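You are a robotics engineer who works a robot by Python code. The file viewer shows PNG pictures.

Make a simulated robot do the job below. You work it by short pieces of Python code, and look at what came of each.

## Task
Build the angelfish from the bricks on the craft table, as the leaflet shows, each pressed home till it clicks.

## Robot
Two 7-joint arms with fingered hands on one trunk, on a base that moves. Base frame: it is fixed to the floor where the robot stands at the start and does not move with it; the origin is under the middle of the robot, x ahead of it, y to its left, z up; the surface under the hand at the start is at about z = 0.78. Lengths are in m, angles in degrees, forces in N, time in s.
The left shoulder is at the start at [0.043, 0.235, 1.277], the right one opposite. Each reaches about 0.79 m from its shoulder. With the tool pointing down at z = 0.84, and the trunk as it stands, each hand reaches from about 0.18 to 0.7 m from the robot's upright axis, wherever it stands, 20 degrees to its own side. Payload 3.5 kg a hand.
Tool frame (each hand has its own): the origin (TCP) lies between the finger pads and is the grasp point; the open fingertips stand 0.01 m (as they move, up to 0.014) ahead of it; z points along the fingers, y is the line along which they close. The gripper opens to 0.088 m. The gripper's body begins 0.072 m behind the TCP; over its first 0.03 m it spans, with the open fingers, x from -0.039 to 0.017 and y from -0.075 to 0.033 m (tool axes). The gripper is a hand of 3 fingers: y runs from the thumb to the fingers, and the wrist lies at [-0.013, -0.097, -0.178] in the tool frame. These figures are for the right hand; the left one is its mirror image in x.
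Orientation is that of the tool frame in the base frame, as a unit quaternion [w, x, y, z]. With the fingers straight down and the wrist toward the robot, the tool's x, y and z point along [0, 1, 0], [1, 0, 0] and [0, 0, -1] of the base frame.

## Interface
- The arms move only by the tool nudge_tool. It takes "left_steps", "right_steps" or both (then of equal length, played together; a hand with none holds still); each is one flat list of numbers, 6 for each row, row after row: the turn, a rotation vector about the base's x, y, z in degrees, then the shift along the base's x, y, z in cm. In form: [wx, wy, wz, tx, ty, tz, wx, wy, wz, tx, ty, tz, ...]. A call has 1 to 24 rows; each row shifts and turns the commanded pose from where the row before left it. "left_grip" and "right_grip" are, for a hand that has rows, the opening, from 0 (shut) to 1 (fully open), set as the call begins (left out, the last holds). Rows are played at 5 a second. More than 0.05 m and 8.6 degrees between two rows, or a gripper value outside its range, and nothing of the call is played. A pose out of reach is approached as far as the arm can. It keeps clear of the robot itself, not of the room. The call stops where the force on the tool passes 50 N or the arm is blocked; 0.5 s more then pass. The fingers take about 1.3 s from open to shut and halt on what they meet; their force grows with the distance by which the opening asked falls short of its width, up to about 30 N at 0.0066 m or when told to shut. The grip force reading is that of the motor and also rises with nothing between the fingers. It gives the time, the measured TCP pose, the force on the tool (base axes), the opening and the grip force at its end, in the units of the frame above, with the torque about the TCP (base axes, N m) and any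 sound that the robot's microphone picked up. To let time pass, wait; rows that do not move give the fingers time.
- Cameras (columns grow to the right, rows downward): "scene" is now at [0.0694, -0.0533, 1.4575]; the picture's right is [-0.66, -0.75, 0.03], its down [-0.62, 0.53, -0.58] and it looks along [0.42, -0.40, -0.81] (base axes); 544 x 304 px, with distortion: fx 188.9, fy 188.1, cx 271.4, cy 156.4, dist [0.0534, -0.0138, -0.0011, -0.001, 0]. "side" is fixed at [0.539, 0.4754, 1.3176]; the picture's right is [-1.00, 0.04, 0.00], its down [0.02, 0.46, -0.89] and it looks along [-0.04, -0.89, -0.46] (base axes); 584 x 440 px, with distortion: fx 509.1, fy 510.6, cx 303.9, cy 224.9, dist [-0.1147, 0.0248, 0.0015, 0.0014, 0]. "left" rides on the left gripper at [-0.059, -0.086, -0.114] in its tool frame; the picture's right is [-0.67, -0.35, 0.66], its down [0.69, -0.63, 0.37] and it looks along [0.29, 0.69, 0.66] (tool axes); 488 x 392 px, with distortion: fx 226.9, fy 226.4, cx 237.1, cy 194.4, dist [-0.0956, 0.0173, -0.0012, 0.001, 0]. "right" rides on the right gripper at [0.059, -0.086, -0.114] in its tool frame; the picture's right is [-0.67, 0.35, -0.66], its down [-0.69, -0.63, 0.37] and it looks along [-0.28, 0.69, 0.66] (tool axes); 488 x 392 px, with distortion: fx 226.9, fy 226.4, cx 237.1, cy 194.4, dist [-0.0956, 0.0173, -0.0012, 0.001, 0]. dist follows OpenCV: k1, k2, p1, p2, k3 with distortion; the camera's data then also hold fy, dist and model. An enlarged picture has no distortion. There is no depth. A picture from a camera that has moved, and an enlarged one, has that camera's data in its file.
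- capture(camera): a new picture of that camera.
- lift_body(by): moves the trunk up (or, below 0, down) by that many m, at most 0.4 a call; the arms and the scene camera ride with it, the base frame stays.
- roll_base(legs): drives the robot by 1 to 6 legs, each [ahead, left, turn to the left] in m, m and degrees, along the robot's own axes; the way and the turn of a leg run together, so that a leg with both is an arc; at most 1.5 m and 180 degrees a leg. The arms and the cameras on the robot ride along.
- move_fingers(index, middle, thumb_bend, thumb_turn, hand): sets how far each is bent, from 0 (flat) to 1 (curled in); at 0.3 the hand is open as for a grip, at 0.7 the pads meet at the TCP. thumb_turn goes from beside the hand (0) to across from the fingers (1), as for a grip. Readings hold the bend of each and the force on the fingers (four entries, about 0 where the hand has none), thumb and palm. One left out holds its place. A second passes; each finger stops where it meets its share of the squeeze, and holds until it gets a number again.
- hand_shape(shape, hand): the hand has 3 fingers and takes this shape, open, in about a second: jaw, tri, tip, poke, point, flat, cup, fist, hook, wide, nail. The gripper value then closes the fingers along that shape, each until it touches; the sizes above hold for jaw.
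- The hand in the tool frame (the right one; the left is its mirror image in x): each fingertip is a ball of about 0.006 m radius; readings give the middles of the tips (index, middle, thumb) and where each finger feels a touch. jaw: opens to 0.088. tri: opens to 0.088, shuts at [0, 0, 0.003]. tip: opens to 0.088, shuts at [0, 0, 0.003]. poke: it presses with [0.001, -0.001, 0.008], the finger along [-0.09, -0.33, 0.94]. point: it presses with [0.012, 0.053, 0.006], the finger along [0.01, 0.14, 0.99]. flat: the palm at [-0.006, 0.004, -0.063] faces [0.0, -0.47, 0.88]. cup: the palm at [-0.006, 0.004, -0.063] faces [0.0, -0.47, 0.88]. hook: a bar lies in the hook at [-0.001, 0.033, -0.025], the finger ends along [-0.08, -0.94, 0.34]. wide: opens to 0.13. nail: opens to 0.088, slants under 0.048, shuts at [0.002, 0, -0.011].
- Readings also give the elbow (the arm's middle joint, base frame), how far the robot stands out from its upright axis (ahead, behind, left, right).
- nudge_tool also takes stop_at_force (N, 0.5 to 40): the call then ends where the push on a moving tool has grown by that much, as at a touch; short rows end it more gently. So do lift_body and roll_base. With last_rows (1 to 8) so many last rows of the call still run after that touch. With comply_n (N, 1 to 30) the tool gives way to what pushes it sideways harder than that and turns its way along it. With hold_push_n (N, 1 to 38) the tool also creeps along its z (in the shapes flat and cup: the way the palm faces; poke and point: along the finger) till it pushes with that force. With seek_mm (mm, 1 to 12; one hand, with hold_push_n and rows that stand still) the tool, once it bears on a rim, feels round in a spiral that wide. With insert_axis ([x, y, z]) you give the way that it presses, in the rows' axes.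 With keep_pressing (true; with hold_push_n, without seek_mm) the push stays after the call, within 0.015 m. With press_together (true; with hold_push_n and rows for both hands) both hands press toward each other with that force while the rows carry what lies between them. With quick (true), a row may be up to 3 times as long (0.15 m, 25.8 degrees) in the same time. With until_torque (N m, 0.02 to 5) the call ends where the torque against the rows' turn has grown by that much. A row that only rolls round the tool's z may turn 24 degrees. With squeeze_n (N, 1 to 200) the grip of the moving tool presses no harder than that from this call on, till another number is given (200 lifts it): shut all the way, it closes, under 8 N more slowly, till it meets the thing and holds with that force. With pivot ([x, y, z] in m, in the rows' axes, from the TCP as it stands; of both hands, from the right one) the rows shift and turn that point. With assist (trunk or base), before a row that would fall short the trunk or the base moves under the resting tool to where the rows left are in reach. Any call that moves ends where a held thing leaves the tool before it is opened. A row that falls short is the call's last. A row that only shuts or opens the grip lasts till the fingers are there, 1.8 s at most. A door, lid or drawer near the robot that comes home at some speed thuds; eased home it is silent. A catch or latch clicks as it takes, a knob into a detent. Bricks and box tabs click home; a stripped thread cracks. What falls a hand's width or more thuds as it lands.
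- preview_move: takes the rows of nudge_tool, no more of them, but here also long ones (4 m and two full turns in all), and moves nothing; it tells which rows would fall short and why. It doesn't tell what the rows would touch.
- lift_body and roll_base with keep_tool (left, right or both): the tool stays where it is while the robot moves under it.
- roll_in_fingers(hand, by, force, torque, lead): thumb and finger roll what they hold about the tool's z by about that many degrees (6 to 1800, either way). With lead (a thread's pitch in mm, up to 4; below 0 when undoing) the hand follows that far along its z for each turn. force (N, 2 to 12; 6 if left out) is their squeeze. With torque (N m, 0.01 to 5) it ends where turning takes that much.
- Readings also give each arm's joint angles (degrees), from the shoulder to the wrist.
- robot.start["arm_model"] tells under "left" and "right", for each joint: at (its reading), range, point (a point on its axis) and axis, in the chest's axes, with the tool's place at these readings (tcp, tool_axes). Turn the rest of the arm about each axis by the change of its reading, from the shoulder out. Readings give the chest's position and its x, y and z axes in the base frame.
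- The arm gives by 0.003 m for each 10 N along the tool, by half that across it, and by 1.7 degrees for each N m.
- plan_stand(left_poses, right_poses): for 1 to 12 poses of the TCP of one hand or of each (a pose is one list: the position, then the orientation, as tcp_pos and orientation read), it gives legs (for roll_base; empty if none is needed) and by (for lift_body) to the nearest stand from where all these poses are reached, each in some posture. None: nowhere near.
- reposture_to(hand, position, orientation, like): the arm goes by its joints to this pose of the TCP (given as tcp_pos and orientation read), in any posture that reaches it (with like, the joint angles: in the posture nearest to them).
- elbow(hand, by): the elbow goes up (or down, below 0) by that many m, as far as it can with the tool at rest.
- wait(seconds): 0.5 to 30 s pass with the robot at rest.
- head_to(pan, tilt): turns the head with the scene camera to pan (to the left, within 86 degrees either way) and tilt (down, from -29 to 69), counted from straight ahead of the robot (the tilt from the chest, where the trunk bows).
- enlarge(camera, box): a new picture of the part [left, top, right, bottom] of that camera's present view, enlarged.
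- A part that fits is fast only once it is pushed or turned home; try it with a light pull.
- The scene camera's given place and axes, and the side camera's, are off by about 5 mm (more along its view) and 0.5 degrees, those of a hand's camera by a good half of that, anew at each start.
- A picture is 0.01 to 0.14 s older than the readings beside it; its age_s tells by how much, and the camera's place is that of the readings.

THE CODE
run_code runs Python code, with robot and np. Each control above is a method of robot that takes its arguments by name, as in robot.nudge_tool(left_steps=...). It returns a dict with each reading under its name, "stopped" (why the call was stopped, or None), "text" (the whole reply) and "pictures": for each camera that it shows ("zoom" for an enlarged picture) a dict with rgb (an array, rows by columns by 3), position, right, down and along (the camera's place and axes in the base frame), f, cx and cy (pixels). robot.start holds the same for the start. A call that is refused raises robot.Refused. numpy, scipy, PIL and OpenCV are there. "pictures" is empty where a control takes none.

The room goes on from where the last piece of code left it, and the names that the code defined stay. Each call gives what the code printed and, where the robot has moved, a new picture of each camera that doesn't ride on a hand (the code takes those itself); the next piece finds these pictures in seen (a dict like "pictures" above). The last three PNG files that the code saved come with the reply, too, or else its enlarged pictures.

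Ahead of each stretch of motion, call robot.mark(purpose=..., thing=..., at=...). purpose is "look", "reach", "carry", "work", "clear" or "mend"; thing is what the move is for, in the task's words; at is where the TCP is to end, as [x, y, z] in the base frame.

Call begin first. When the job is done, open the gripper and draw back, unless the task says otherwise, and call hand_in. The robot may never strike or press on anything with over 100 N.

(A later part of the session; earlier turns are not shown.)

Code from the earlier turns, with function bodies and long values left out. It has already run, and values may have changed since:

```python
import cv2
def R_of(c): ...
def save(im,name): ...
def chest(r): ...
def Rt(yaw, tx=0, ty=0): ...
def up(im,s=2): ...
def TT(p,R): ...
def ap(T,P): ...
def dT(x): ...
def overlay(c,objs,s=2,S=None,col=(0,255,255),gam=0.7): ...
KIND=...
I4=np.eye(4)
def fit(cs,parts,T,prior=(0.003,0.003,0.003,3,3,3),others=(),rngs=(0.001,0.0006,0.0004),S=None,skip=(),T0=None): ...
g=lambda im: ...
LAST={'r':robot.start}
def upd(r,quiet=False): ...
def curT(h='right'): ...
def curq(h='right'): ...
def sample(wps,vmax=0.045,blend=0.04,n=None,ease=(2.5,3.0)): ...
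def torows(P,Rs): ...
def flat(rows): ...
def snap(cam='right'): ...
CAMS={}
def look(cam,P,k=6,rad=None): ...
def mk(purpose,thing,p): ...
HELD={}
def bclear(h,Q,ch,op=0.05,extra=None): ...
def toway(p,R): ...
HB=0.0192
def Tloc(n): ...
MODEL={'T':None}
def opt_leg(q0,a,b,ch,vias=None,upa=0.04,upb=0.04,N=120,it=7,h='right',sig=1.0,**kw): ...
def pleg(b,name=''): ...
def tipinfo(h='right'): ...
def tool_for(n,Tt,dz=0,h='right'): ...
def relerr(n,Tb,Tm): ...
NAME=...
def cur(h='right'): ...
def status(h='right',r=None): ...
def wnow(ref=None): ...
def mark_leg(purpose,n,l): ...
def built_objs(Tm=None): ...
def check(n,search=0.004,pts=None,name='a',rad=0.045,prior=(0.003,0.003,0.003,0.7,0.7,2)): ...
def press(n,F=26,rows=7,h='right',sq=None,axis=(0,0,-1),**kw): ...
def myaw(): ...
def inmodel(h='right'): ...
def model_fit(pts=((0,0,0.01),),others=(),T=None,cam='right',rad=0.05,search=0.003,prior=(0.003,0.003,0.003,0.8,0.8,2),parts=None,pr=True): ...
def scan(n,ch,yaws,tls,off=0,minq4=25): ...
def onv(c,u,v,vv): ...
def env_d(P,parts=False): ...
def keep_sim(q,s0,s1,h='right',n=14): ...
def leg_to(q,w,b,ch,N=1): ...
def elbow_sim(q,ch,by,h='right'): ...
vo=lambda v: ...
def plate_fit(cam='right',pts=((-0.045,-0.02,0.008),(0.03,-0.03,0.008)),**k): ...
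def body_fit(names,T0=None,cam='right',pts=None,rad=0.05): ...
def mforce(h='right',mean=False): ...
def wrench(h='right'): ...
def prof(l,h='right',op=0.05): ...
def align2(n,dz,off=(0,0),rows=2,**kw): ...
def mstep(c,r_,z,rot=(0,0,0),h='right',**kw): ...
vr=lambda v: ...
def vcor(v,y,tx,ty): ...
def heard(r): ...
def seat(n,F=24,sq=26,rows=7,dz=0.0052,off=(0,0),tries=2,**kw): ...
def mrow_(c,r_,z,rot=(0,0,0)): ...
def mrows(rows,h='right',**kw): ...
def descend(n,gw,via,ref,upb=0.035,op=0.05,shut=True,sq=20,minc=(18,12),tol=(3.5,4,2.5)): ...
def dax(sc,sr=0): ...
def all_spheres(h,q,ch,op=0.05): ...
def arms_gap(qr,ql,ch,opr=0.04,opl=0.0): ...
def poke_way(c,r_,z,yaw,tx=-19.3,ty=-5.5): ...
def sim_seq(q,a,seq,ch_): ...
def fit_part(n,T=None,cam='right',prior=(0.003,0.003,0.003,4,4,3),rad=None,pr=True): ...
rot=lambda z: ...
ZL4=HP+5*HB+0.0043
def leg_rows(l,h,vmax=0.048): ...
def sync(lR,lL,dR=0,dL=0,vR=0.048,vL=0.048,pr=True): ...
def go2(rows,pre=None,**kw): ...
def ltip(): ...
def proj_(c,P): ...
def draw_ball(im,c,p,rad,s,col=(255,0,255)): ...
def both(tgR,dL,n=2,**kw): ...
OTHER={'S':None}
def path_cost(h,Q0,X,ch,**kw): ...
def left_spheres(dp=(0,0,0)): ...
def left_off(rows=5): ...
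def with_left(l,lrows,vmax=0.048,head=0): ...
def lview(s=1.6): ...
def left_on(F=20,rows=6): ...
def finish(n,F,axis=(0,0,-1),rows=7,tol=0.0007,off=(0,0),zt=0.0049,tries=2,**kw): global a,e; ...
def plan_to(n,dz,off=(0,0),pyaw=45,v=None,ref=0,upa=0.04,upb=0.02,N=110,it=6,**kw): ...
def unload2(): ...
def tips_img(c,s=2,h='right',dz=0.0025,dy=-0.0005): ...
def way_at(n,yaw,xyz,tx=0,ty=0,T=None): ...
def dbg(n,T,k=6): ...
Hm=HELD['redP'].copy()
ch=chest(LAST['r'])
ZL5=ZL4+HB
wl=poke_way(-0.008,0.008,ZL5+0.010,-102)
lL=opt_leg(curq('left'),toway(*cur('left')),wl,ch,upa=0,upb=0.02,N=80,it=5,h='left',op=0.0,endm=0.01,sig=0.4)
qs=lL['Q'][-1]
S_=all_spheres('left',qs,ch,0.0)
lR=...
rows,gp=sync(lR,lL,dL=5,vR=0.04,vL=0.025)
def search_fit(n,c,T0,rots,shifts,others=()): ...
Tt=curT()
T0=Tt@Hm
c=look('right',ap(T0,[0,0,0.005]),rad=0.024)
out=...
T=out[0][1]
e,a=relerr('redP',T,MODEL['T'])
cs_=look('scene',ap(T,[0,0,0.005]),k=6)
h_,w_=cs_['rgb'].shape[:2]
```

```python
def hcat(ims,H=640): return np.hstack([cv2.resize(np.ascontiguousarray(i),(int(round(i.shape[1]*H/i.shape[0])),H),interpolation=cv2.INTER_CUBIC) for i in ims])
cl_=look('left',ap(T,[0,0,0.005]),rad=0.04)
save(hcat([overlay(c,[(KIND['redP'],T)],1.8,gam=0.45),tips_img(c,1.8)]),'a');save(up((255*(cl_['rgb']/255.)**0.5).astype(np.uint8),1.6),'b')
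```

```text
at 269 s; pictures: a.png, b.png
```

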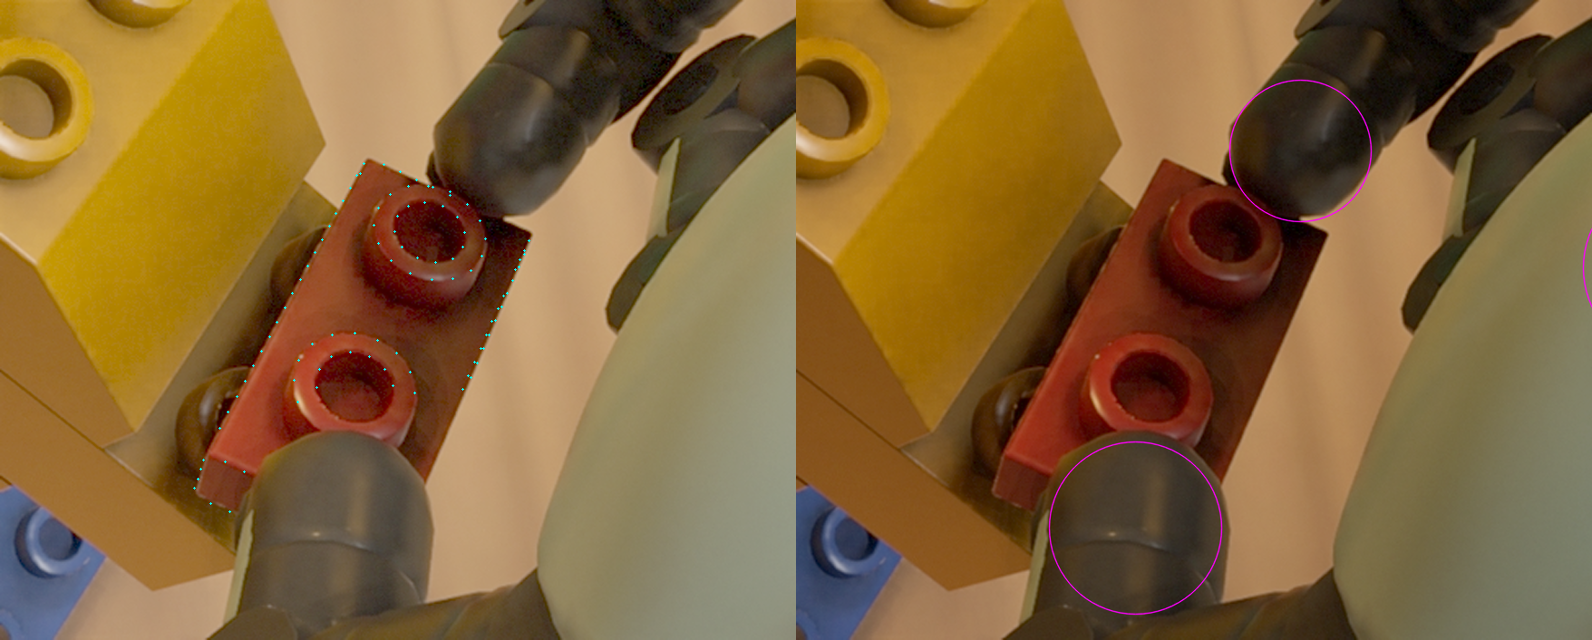

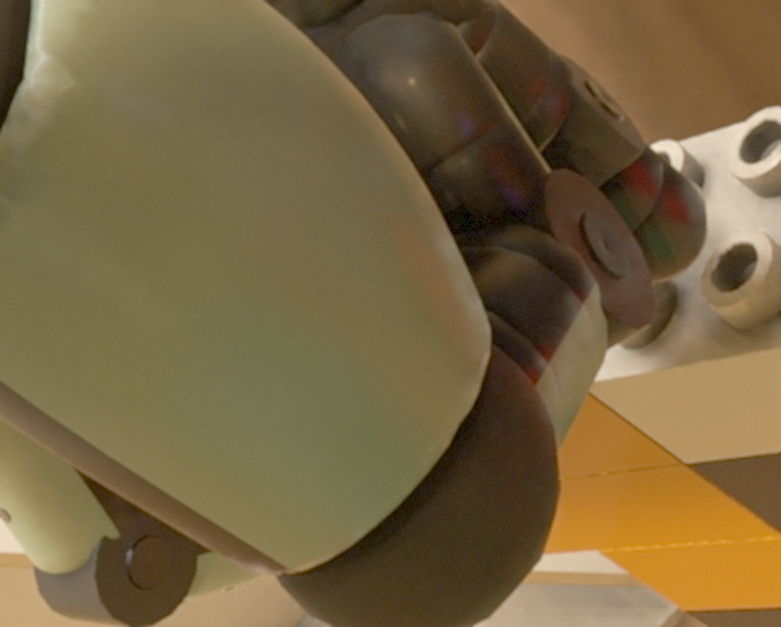

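```python
def ltip_cam(pts=((-0.02,0.012,0.105),(-0.04,0.03,0.01))):
    Tl,csl=model_fit(list(pts),cam='left',rad=0.045,pr=True);c_=CAMS[('left',LAST['r']['time_s'])]
    Tc=TT(c_['position'],R_of(c_).T);return Tl,Tc
Tl,Tc=ltip_cam();t=ltip();print('by left cam fit + reading',(ap(np.linalg.inv(Tl),t)*1000).round(1))
# camera-in-tool from the nominal mount
RL=np.array([[-0.67,-0.35,0.66],[0.69,-0.63,0.37],[0.29,0.69,0.66]]);pl,Rl_=cur('left')
Rc=(Rl_.T@Tc[:3,:3]);CITL=TT([-0.059,-0.086,-0.114],Rc);print('cam in tool',(Rl_.T@(Tc[:3,3]-pl)*1000).round(1))
tl=ap(Tc@np.linalg.inv(CITL),np.array(LAST['r']['left_fingertips'][0]));print('by left cam only',(ap(np.linalg.inv(Tl),tl)*1000).round(1))
tg=tool_for('redP',MODEL['T']@TT([0.0008,0,0],np.eye(3))@Tloc('redP'),0.009);print(toway(*tg).round(3))
qn=leg_to(curq(),wnow(45),toway(*tg),chest(LAST['r']));print(qn.round(),[round(float(x[0])*1000) for x in bclear('right',qn[None],chest(LAST['r']))[:3]],arms_gap(qn,curq('left'),chest(LAST['r'])))
```

```text
model left u 0.3933 v 0.1621 z 0.7790 yaw -44.05 tilt(-0.23,-0.05) | d mm [ 1.1 -0.5 -1. ] {'n': 3287, 'nvis': 3478, 'med_mm': 0.198, 'sd': array([0.04, 0.04, 0.09, 0.03, 0.02, 0.03])}
left tip centre in model mm [ -9.6  13.8 140.7]
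by left cam fit + reading [-10.4  14.3 141.7]
cam in tool [ -58.6  -85.7 -115.2]
by left cam only [-10.   14.6 142.9]
[ 0.435  0.125  0.894 44.73  -0.158 28.098]
[ 74.  33. -99.  87.  59. -17.  73.] [87, 53, 209] (46, (np.int64(0), np.int64(1)))
at 269 s; pictures: 1082_zoom.png, 1083_zoom.png
```

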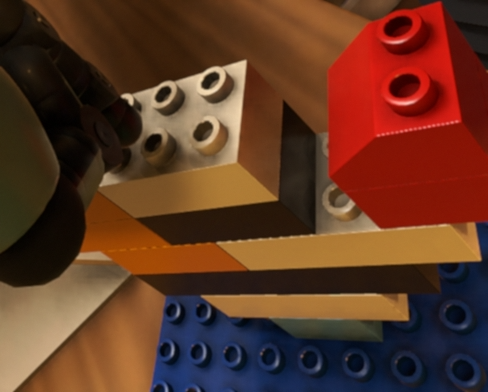

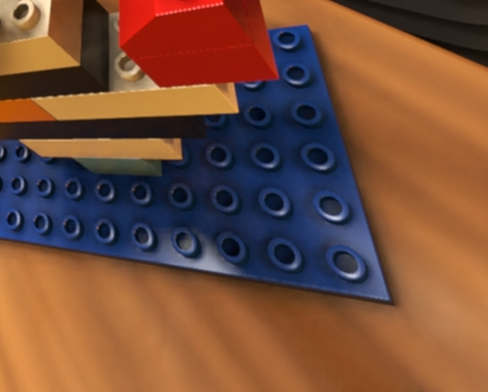

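```python
def refit(n,rots=((0,0,0),(6,0,0),(-6,0,0),(0,5,0),(0,-5,0)),shifts=((0,0,0),),rad=0.024,pts=None,others=True):
    global e,a
    Tt=curT();T0=Tt@HELD[n];c=look('right',ap(T0,[0,0,0.005]),rad=rad)
    Tm,cs=model_fit(pts or [(-0.03,-0.015,0.008),(0.025,-0.012,0.095)],others=[(KIND[n],T0)],rad=0.045,search=0.0024,prior=(0.003,0.003,0.003,0.7,0.7,2));MODEL['T']=Tm
    out=search_fit(n,c,T0,rots,shifts,others=built_objs() if others else ());s_,T,info=out[0];HELD[n]=Hh=np.linalg.inv(Tt)@T
    print('held',round(s_,2),(Hh[:3,3]*1000).round(1),Hh[:3,0].round(3),Hh[:3,2].round(3),info);e,a=relerr(n,T,Tm)
    save(hcat([overlay(c,built_objs()+[(KIND[n],T)],1.8,gam=0.5),overlay(cs[-1],built_objs()+[(KIND[n],T)],1.6)]),'a');return T
mk('carry',NAME['redP'],tg[0]);both(tg,(1.5,-7,-7),n=5);tipinfo();T=refit('redP');lview()
```

```text
t 270.0 stopped stopped in row 5 (right hand): the held thing left the tool; the commanded pose is now the measured one | uvz [0.4355 0.1241 0.8944] yaw 45.3 z-axis [-0.291  0.254 -0.923] read [0.4356 0.1246 0.8931] F [ 0.1  0.  -0.1] w 0.0096 gf 0.0
   q [75.3, 32.0, -98.5, 88.3, 59.2, -25.1, 76.2] elbow [ 0.385 -0.241  1.204]
   >> stopped in row 5 (right hand): the held thing left the tool; the commanded pose is now the measured one
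t 270.0 stopped stopped in row 5 (right hand): the held thing left the tool; the commanded pose is now the measured one | uvz [0.395  0.1734 0.9179] yaw -102.1 z-axis [-0.158 -0.299 -0.941] read [0.395  0.1734 0.9179] F [ 0.4 -0.5  0.1] w 0.0 gf 0.1
   q [43.8, 32.2, -41.1, 70.3, 139.3, -103.4, -52.1] elbow [0.177 0.389 1.088]
   t 270.0 tips [[0.0024, 0.0091, -0.0094], [-0.0067, -0.0031, -0.0403], [0.0018, -0.0133, -0.0108]] ff [0.0, 0.0, 0.1, 0.1, 0.1, 0.0] w 0.0096 gf 0.0
model right u 0.3919 v 0.1627 z 0.7800 yaw -44.07 tilt(0.06,0.25) | d mm [-0.2  0.1 -0. ] {'n': 3163, 'nvis': 3308, 'med_mm': 0.166, 'sd': array([0.04, 0.03, 0.1 , 0.02, 0.02, 0.03])}
held 0.22 [-1.8 -2.9  3. ] [-0.012  0.997  0.082] [ 0.4    0.08  -0.913] {'n': 25, 'nvis': 67, 'med_mm': 0.079, 'sd': array([1.97, 0.24, 2.25, 2.27, 3.96, 0.77])}
  >> redP off its seat (col,row,up) mm [ 2.92 -0.83  8.48] deg [-5.91 -0.77  0.55]
left tip centre in model mm [ -8.4  10.2 136.4]
at 270 s; pictures: scene, side, a.png, b.png
```

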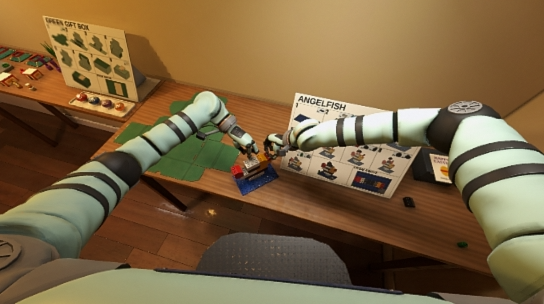

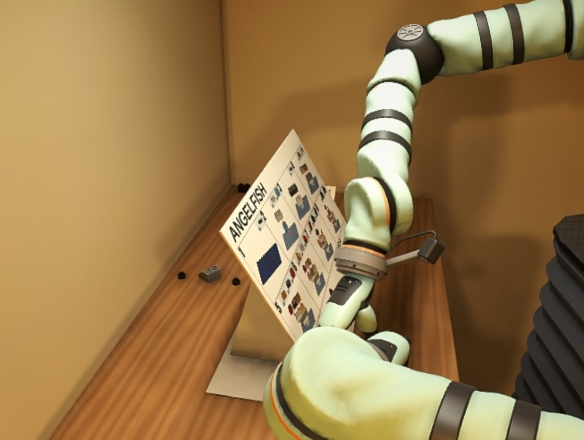

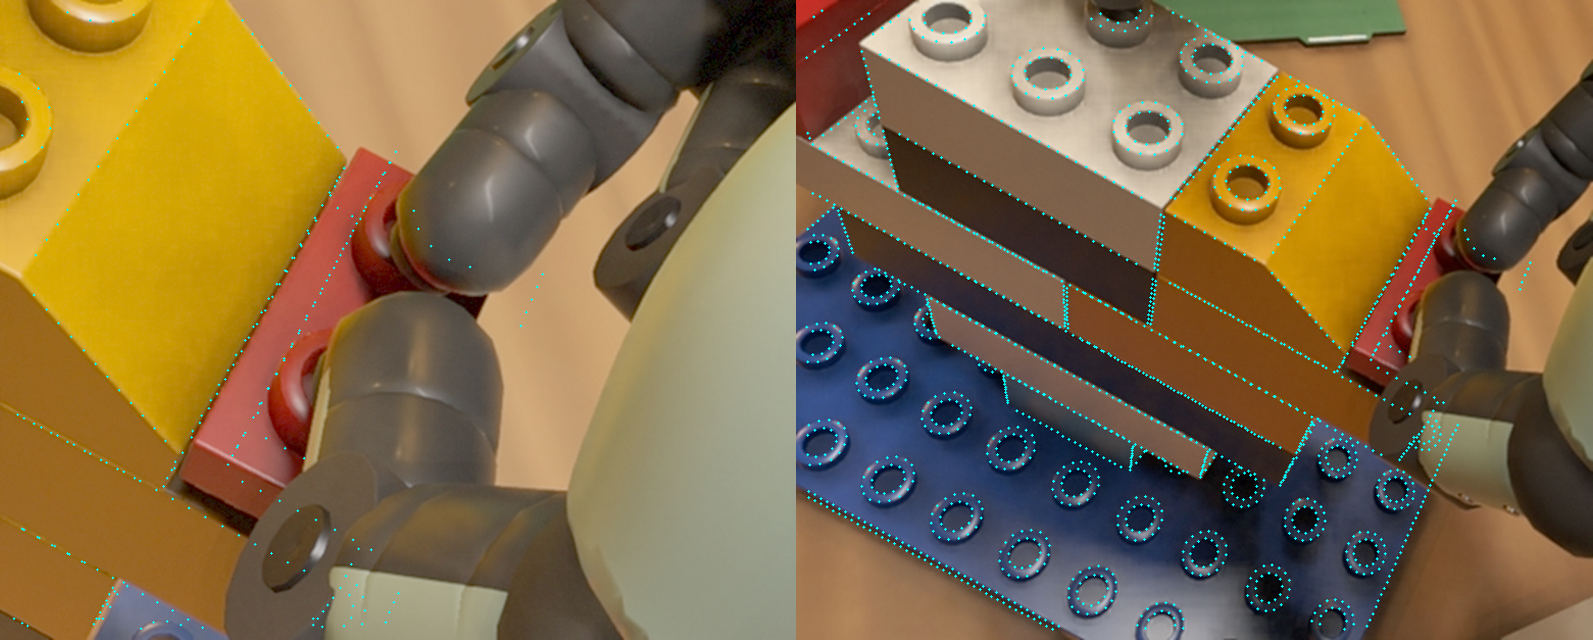

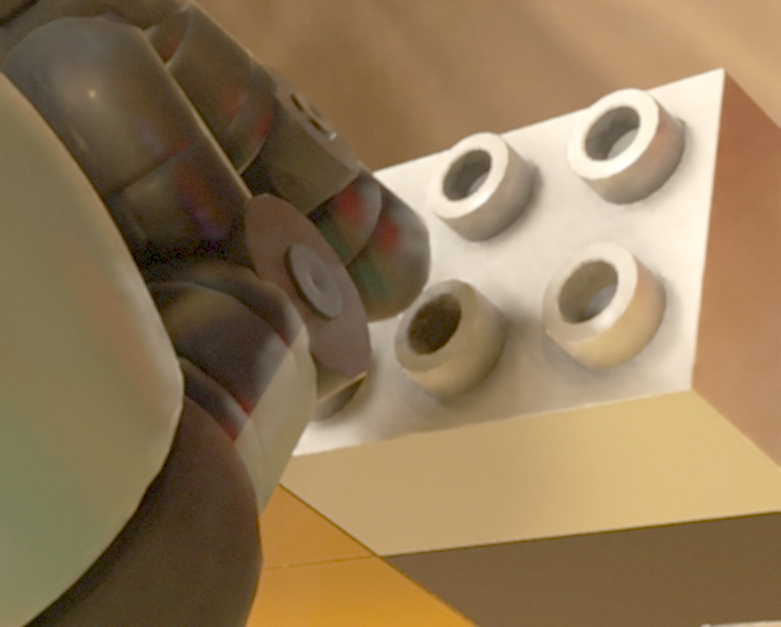

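```python
def pinch_occ():
    Tt=curT();tp=np.array(LAST['r']['right_fingertips'])+[0,-0.0005,0.0025];S_=[]
    for t,dirs in ((tp[0],[(0,0.009,-0.005),(0,0.017,-0.01)]),(tp[2],[(0,-0.008,-0.004),(0,-0.016,-0.008),(0,-0.022,-0.012)])):
        S_.append(np.r_[ap(Tt,t),0.0068]);S_+=[np.r_[ap(Tt,t+np.array(d)),0.0078] for d in dirs]
    return np.array(S_)
Ts=MODEL['T']@Tloc('redP');c=look('right',ap(Ts,[0,0,0.006]),rad=0.022);c['S']=pinch_occ()
out=search_fit('redP',c,Ts,[(0,0,0),(5,0,0),(-5,0,0)],[(0,0,0.001),(0,0,0.003),(0,0,0.0045)],others=built_objs())
for s_,T,info in out[:4]: print(round(s_,2),info);relerr('redP',T,MODEL['T'])
T=out[0][1];cs_=look('scene',ap(T,[0,0,0.005]),k=6);h_,w_=cs_['rgb'].shape[:2]
save(hcat([overlay(c,built_objs()+[(KIND['redP'],T)],1.8,gam=0.6),g(cs_['rgb'][h_//2-70:h_//2+70,w_//2-80:w_//2+80])]),'a');inmodel()
```

```text
0.74 {'n': 61, 'nvis': 73, 'med_mm': 0.048, 'sd': array([0.86, 0.22, 1.24, 1.31, 1.11, 0.37])}
  >> redP off its seat (col,row,up) mm [0.1  0.24 3.51] deg [-0.39 -2.18  0.51]
0.74 {'n': 61, 'nvis': 73, 'med_mm': 0.048, 'sd': array([0.86, 0.22, 1.24, 1.32, 1.11, 0.37])}
  >> redP off its seat (col,row,up) mm [0.1  0.09 3.72] deg [-0.52 -2.14  0.49]
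0.73 {'n': 80, 'nvis': 92, 'med_mm': 0.068, 'sd': array([0.85, 0.14, 1.21, 1.04, 1.19, 0.35])}
  >> redP off its seat (col,row,up) mm [-0.13  0.29  3.28] deg [-0.33 -0.25  0.52]
0.72 {'n': 80, 'nvis': 92, 'med_mm': 0.073, 'sd': array([0.85, 0.12, 1.21, 1.04, 1.18, 0.34])}
  >> redP off its seat (col,row,up) mm [-0.12  0.27  3.32] deg [-0.36 -0.35  0.52]
TCP in model mm [ 58.4   2.2 114.2]
at 270 s; pictures: a.png
```

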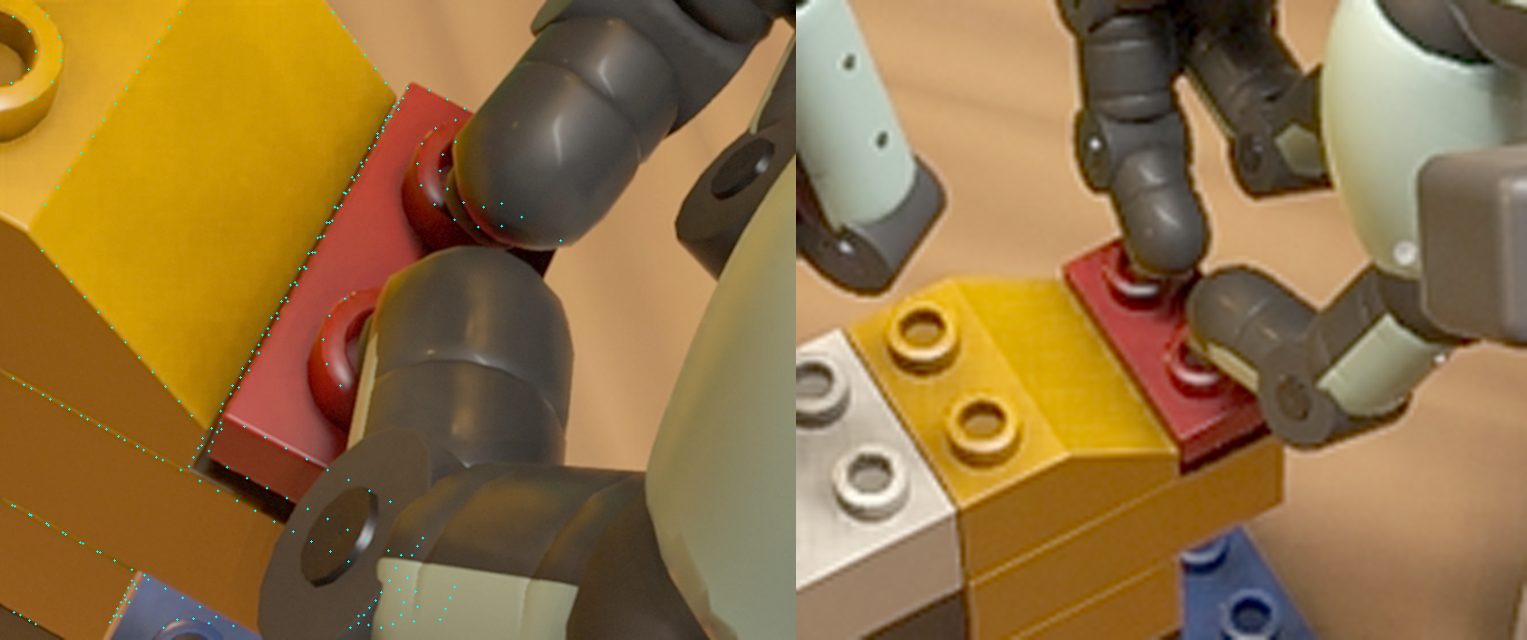

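```python
def tips_model(h='right'):
    Tt=np.linalg.inv(MODEL['T'])@curT(h);tp=np.array(LAST['r'][h+'_fingertips'])+([0,-0.0005,0.0025] if h=='right' else 0);m=ap(Tt,tp)*1000;print('tips in model',m.round(1).tolist());return m
tips_model()
my=myaw();R=Rt(my,0,8);mid=np.array([0.002,-0.002,-0.0076])
p=ap(MODEL['T'],[0.0565,0,0.1164+0.006+0.0035])-R@mid
p0,R0=cur();mk('mend',NAME['redP'],p)
P,Rs=sample([(p0,R0),(p0+[0,0,0.004],R0),(p,R)],0.048,0.002,4);rR=torows(P,Rs);rL=np.zeros_like(rR);rL[:2]=mrow_(0,-1.3,-0.8)
r=go2({'right':rR,'left':rL},right_grip=0.05);tipinfo()
Tm,cs=model_fit([(-0.03,-0.015,0.008),(0.025,-0.012,0.095)],rad=0.045,search=0.0024);MODEL['T']=Tm;tips_model()
Ts=MODEL['T']@Tloc('redP');c=look('right',ap(Ts,[0,0,0.01]),rad=0.024);cs_=look('scene',ap(Ts,[0,0,0.01]),k=6);h_,w_=cs_['rgb'].shape[:2]
save(hcat([tips_img(c,1.8),g(cs_['rgb'][h_//2-80:h_//2+80,w_//2-100:w_//2+80])]),'a');lview()
```

```text
tips in model [[59.0, 10.9, 121.3], [79.2, -0.9, 146.6], [59.8, -11.4, 122.9]]
t 271.4 stopped None | uvz [0.4341 0.1237 0.8961] yaw 46.1 z-axis [-0.101  0.098 -0.99 ] read [0.4343 0.1258 0.8966] F [-0.6 -0.3 -0.3] w 0.0042 gf 0.2
   q [75.8, 29.4, -96.1, 93.3, 50.3, -45.4, 86.8] elbow [ 0.384 -0.231  1.202]
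t 271.4 stopped None | uvz [0.3933 0.1715 0.9158] yaw -102.1 z-axis [-0.162 -0.297 -0.941] read [0.3933 0.1715 0.9158] F [0.2 0.  0. ] w 0.0 gf 0.0
   q [43.5, 32.1, -41.1, 70.7, 138.9, -103.1, -52.1] elbow [0.175 0.388 1.085]
   t 271.4 tips [[0.0033, 0.009, -0.0092], [-0.0067, -0.0031, -0.0403], [0.0019, -0.0087, -0.0121]] ff [0.0, 0.1, 0.0, 0.0, 0.1, 0.0] w 0.0042 gf 0.2
model right u 0.3921 v 0.1620 z 0.7784 yaw -44.01 tilt(0.13,0.10) | d mm [ 0.2 -0.7 -1.6] {'n': 3144, 'nvis': 3304, 'med_mm': 0.163, 'sd': array([0.03, 0.03, 0.09, 0.03, 0.02, 0.03])}
tips in model [[54.4, 9.7, 124.9], [68.7, -2.5, 154.2], [56.3, -8.0, 127.5]]
left tip centre in model mm [ -9.3   8.1 135.9]
at 271 s; pictures: scene, side, a.png, b.png
```

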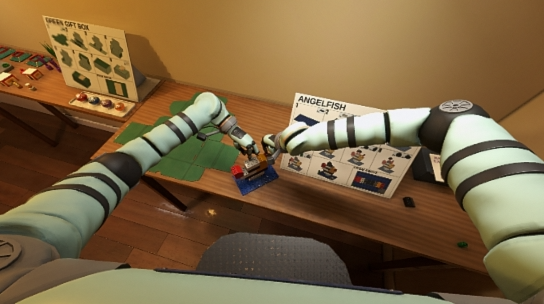

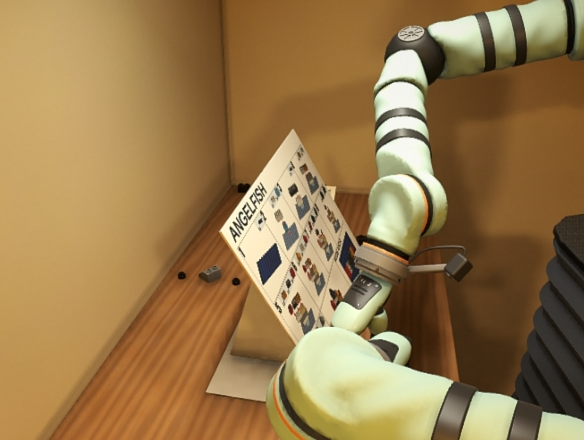

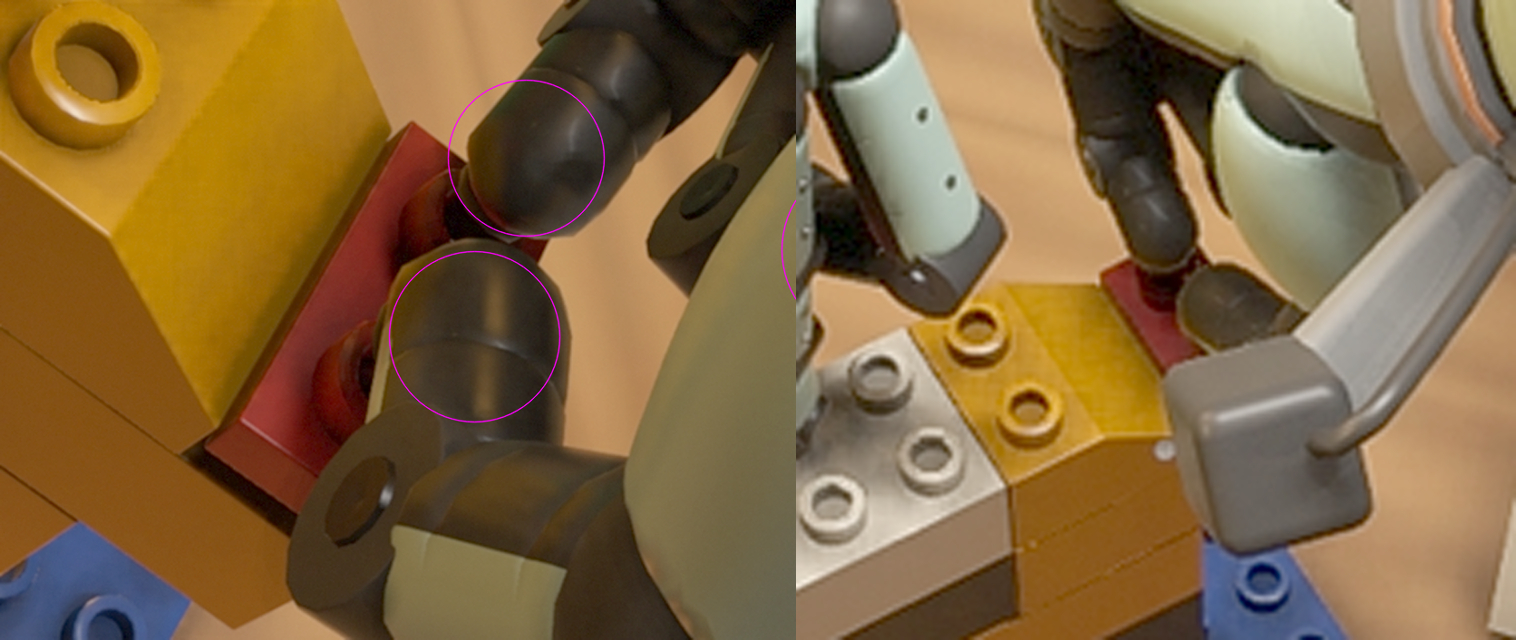

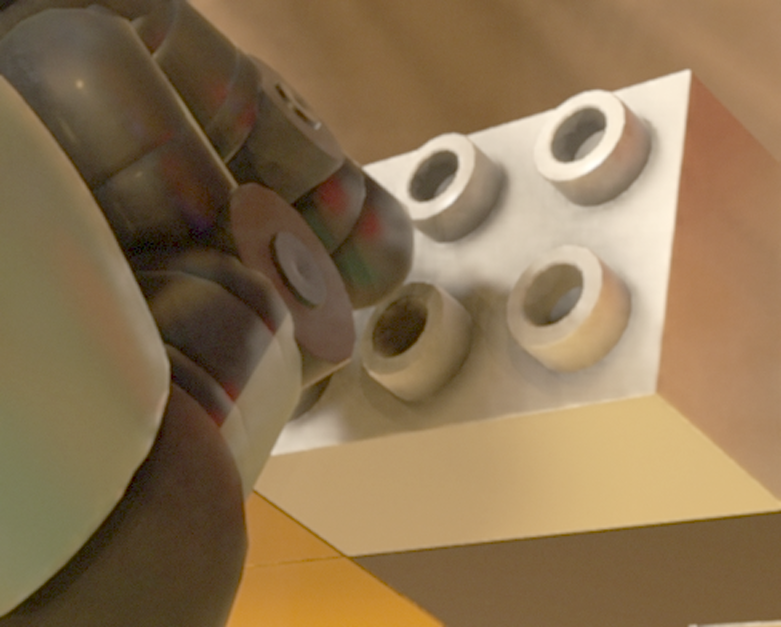

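```python
r=left_on(20)
F,o=wrench('left')
if not heard(r) and F[2]<-16 and abs(o[1][1])<19 and -19<o[1][0]<5:
    r=press('redP',10,rows=8,axis=dax(-0.15,0),comply_n=1);wrench();wrench('left');print('HEARD',heard(r))
    Tm,cs=model_fit([(-0.03,-0.015,0.008),(0.025,-0.012,0.095)],rad=0.045,search=0.0024);MODEL['T']=Tm;tips_model()
    Ts=MODEL['T']@Tloc('redP');c=look('right',ap(Ts,[0,0,0.01]),rad=0.024);save(hcat([overlay(c,built_objs()+[(KIND['redP'],Ts)],1.8,S=pinch_occ(),gam=0.6),tips_img(c,1.8)]),'a')
```

```text
t 273.1 stopped None | uvz [0.3931 0.1724 0.9104] yaw -102.1 z-axis [-0.156 -0.303 -0.94 ] read [0.3931 0.1724 0.9104] F [-1.   4.1 21. ] w 0.0 gf 0.0
   q [43.5, 31.3, -41.0, 68.6, 138.7, -103.4, -53.5] elbow [0.18  0.389 1.082]
   on model F(col,row,z) [  3.6  -2.2 -21. ] line at neck joints (col,row) mm [array([ 7.2, -1.9]), array([10.5, -3.9])]
   on model F(col,row,z) [  3.6  -2.2 -21. ] line at neck joints (col,row) mm [array([ 7.2, -1.9]), array([10.5, -3.9])]
at 273 s; pictures: scene, side
```

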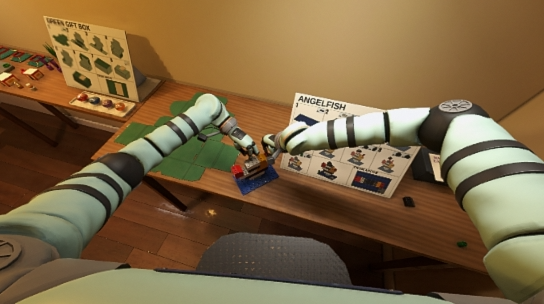

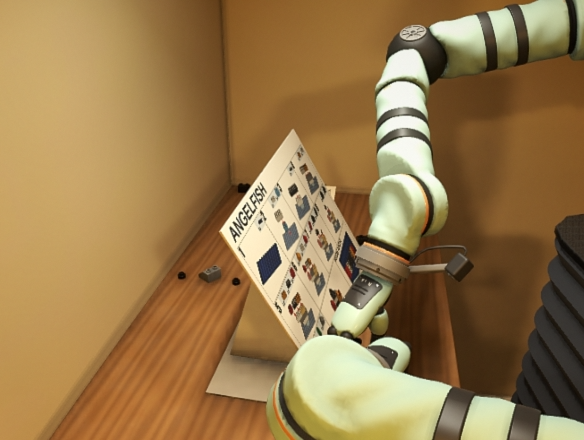

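```python
r=upd(robot.wait(seconds=0.5));status('left',r);tipinfo('left');wrench('left');print(mforce('left',True).round(1) if 'left_mean force' in r else '');lview()
```

```text
t 273.6 stopped None | uvz [0.3932 0.1725 0.9104] yaw -102.1 z-axis [-0.156 -0.303 -0.94 ] read [0.3932 0.1725 0.9104] F [-1.   3.8 20.1] w 0.0 gf 0.2
   q [43.5, 31.3, -41.0, 68.6, 138.7, -103.4, -53.5] elbow [0.18  0.389 1.082]
   t 273.6 tips [[-0.0023, -0.0011, 0.0019], [0.0075, -0.003, -0.0398], [-0.0048, -0.0033, -0.0338]] ff [20.0, 0.0, 0.0, 0.0, 0.0, 0.1] w 0.0 gf 0.2
   on model F(col,row,z) [  3.3  -2.  -20.1] line at neck joints (col,row) mm [array([ 7.9, -2.9]), array([11.1, -4.8])]
[  3.1  -1.3 -20.4]
left tip centre in model mm [ -8.9   7.  130.1]
at 274 s; pictures: scene, side, b.png
```

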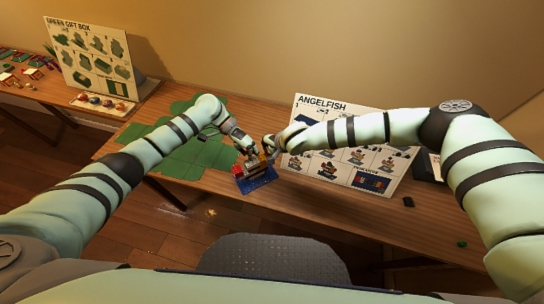

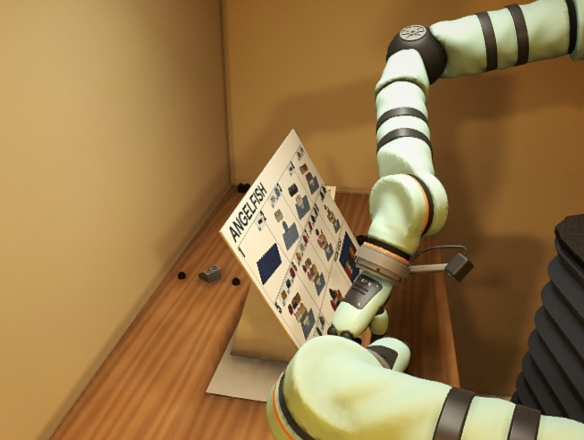

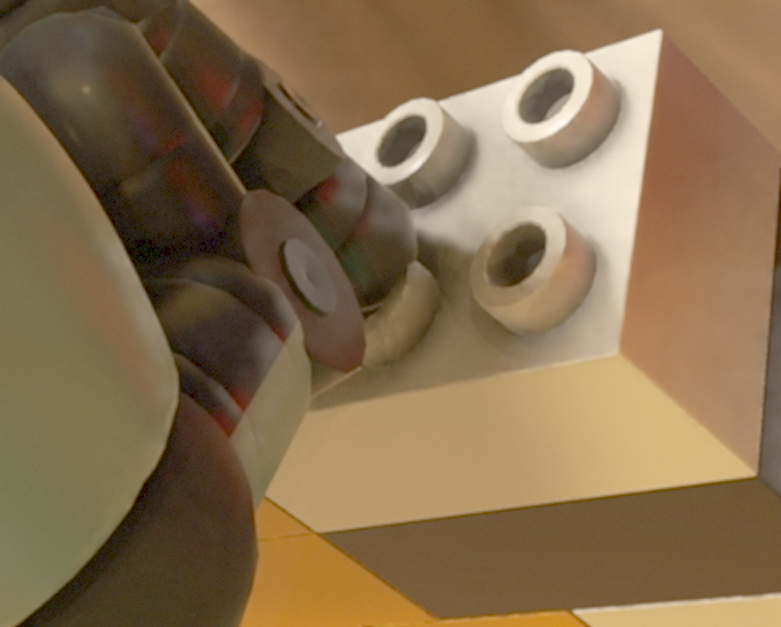

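```python
mk('work','the fish\'s back, to steady it',cur('left')[0])
r=upd(robot.nudge_tool(left_steps=flat([mrow_(-1.0,0.2,0),np.zeros(6),np.zeros(6)]),hold_push_n=20,insert_axis=[0,0,-1],keep_pressing=True));status('left',r);F,o=wrench('left');print(mforce('left',True).round(1))
if not heard(r) and F[2]<-16 and abs(o[1][1])<17 and -19<o[1][0]<1:
    r=press('redP',10,rows=8,axis=dax(-0.15,0),comply_n=1);wrench();wrench('left');print('HEARD',heard(r))
    Tm,cs=model_fit([(-0.03,-0.015,0.008),(0.025,-0.012,0.095)],rad=0.045,search=0.0024);MODEL['T']=Tm;tips_model()
    Ts=MODEL['T']@Tloc('redP');c=look('right',ap(Ts,[0,0,0.01]),rad=0.024);save(hcat([overlay(c,built_objs()+[(KIND['redP'],Ts)],1.8,S=pinch_occ(),gam=0.6),tips_img(c,1.8)]),'a')
```

```text
t 274.5 stopped None | uvz [0.3943 0.1733 0.9107] yaw -102.1 z-axis [-0.156 -0.303 -0.94 ] read [0.3943 0.1733 0.9107] F [ 1.6  4.2 18.6] w 0.0 gf 0.1
   q [43.3, 31.6, -40.9, 69.0, 138.8, -103.4, -53.5] elbow [0.176 0.387 1.085]
   on model F(col,row,z) [  1.8  -4.1 -18.6] line at neck joints (col,row) mm [array([  3. , -13.6]), array([  4.9, -17.8])]
[  2.3  -3.  -19.7]
at 275 s; pictures: scene, side
```

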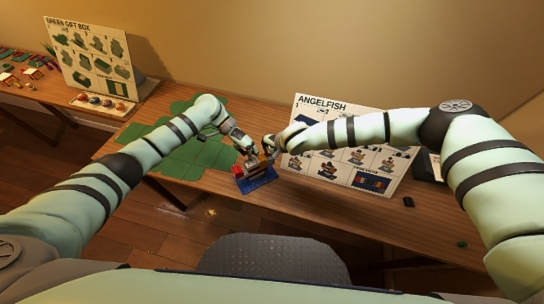

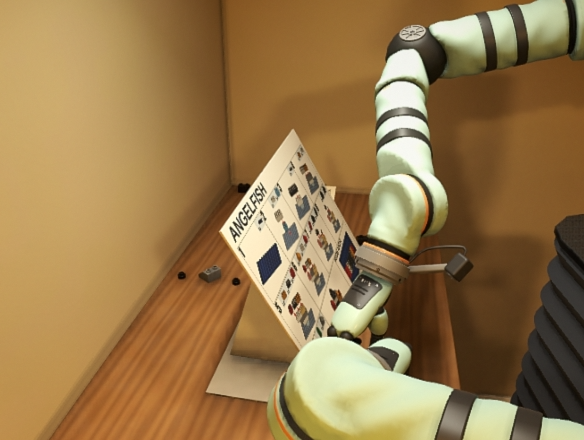

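```python
r=upd(robot.nudge_tool(left_steps=flat([mrow_(-0.65,0.95,0),mrow_(-0.65,0.95,0),np.zeros(6),np.zeros(6)]),hold_push_n=20,insert_axis=[0,0,-1],keep_pressing=True));status('left',r);tipinfo('left');F,o=wrench('left');Fm=mforce('left',True);print(Fm.round(1));lview()
ln=np.array([-8.5,7.5])+Fm[:2]/-Fm[2]*119;print('line at lower neck',ln)
```

```text
t 275.7 stopped None | uvz [0.394  0.175  0.9105] yaw -102.1 z-axis [-0.158 -0.305 -0.939] read [0.394  0.175  0.9105] F [-0.3  2.8 19.5] w 0.0 gf 0.0
   q [43.4, 31.6, -40.9, 68.5, 139.2, -103.7, -53.7] elbow [0.176 0.387 1.085]
   t 275.7 tips [[-0.0016, 0.0023, 0.003], [0.0075, -0.003, -0.0398], [-0.0048, -0.0033, -0.0338]] ff [19.1, 0.0, 0.0, 0.0, 0.0, 0.0] w 0.0 gf 0.0
   on model F(col,row,z) [  2.1  -1.8 -19.5] line at neck joints (col,row) mm [array([ 2.5, -1.6]), array([ 4.6, -3.3])]
[  2.3  -2.8 -19.4]
left tip centre in model mm [ -7.7   6.6 130.2]
line at lower neck [ 5.9298 -9.6258]
at 276 s; pictures: scene, side, b.png
```

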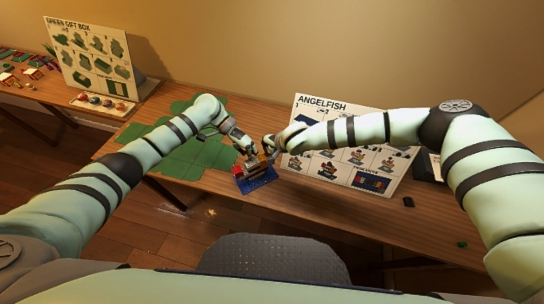

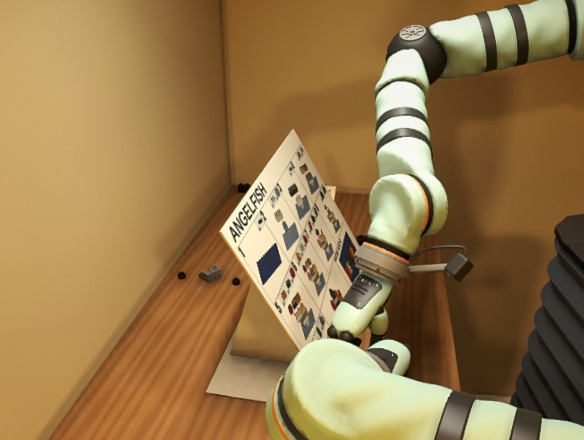

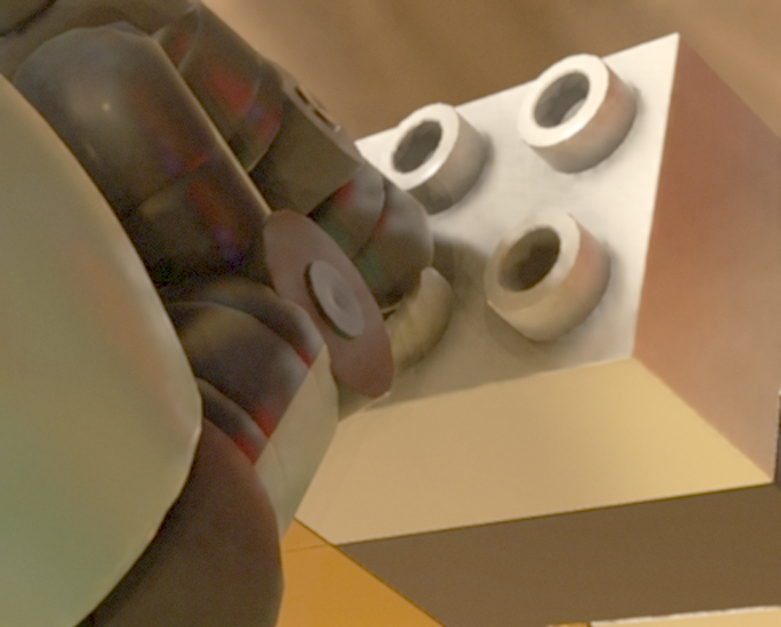

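```python
r=press('redP',10,rows=8,axis=dax(-0.24,0.03),comply_n=1);wrench();wrench('left');print('HEARD',heard(r))
Tm,cs=model_fit([(-0.03,-0.015,0.008),(0.025,-0.012,0.095)],rad=0.045,search=0.0024);MODEL['T']=Tm;tips_model()
Ts=MODEL['T']@Tloc('redP');c=look('right',ap(Ts,[0,0,0.01]),rad=0.024);save(hcat([overlay(c,built_objs()+[(KIND['redP'],Ts)],1.8,S=pinch_occ(),gam=0.6),tips_img(c,1.8)]),'a')
```

```text
t 277.8 stopped None | uvz [0.4314 0.1268 0.8883] yaw 46.0 z-axis [-0.1    0.101 -0.99 ] read [0.4315 0.1273 0.887 ] F [ 2.  -1.2  9.3] w 0.0049 gf 0.0
   q [74.5, 28.2, -96.1, 91.4, 49.2, -44.6, 86.3] elbow [ 0.381 -0.223  1.193]
   >> heard: click
   t 277.8 tips [[0.0035, 0.0079, -0.0103], [-0.0067, -0.0031, -0.0403], [0.0019, -0.0087, -0.0121]] ff [4.5, 0.1, 0.0, 0.1, 4.7, 0.0] w 0.0049 gf 0.0
   mean [0.82, -0.56, 5.35] torque [0.03, 0.01, -0.01]
   on model F(col,row,z) [-2.3 -0.5 -9.3] line at neck joints (col,row) mm [array([28.7, -1.6]), array([24. , -2.6])]
   on model F(col,row,z) [  1.8  -3.1 -20.8] line at neck joints (col,row) mm [array([-0.7, -8.6]), array([  0.9, -11.5])]
HEARD ['heard: click']
model right u 0.3916 v 0.1627 z 0.7796 yaw -44.12 tilt(0.17,-0.03) | d mm [-0.5  0.7  1.2] {'n': 3094, 'nvis': 3216, 'med_mm': 0.159, 'sd': array([0.03, 0.03, 0.09, 0.03, 0.02, 0.03])}
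tips in model [[50.8, 9.1, 117.0], [65.1, -2.0, 145.2], [52.7, -7.5, 118.5]]
at 278 s; pictures: scene, side, a.png
```

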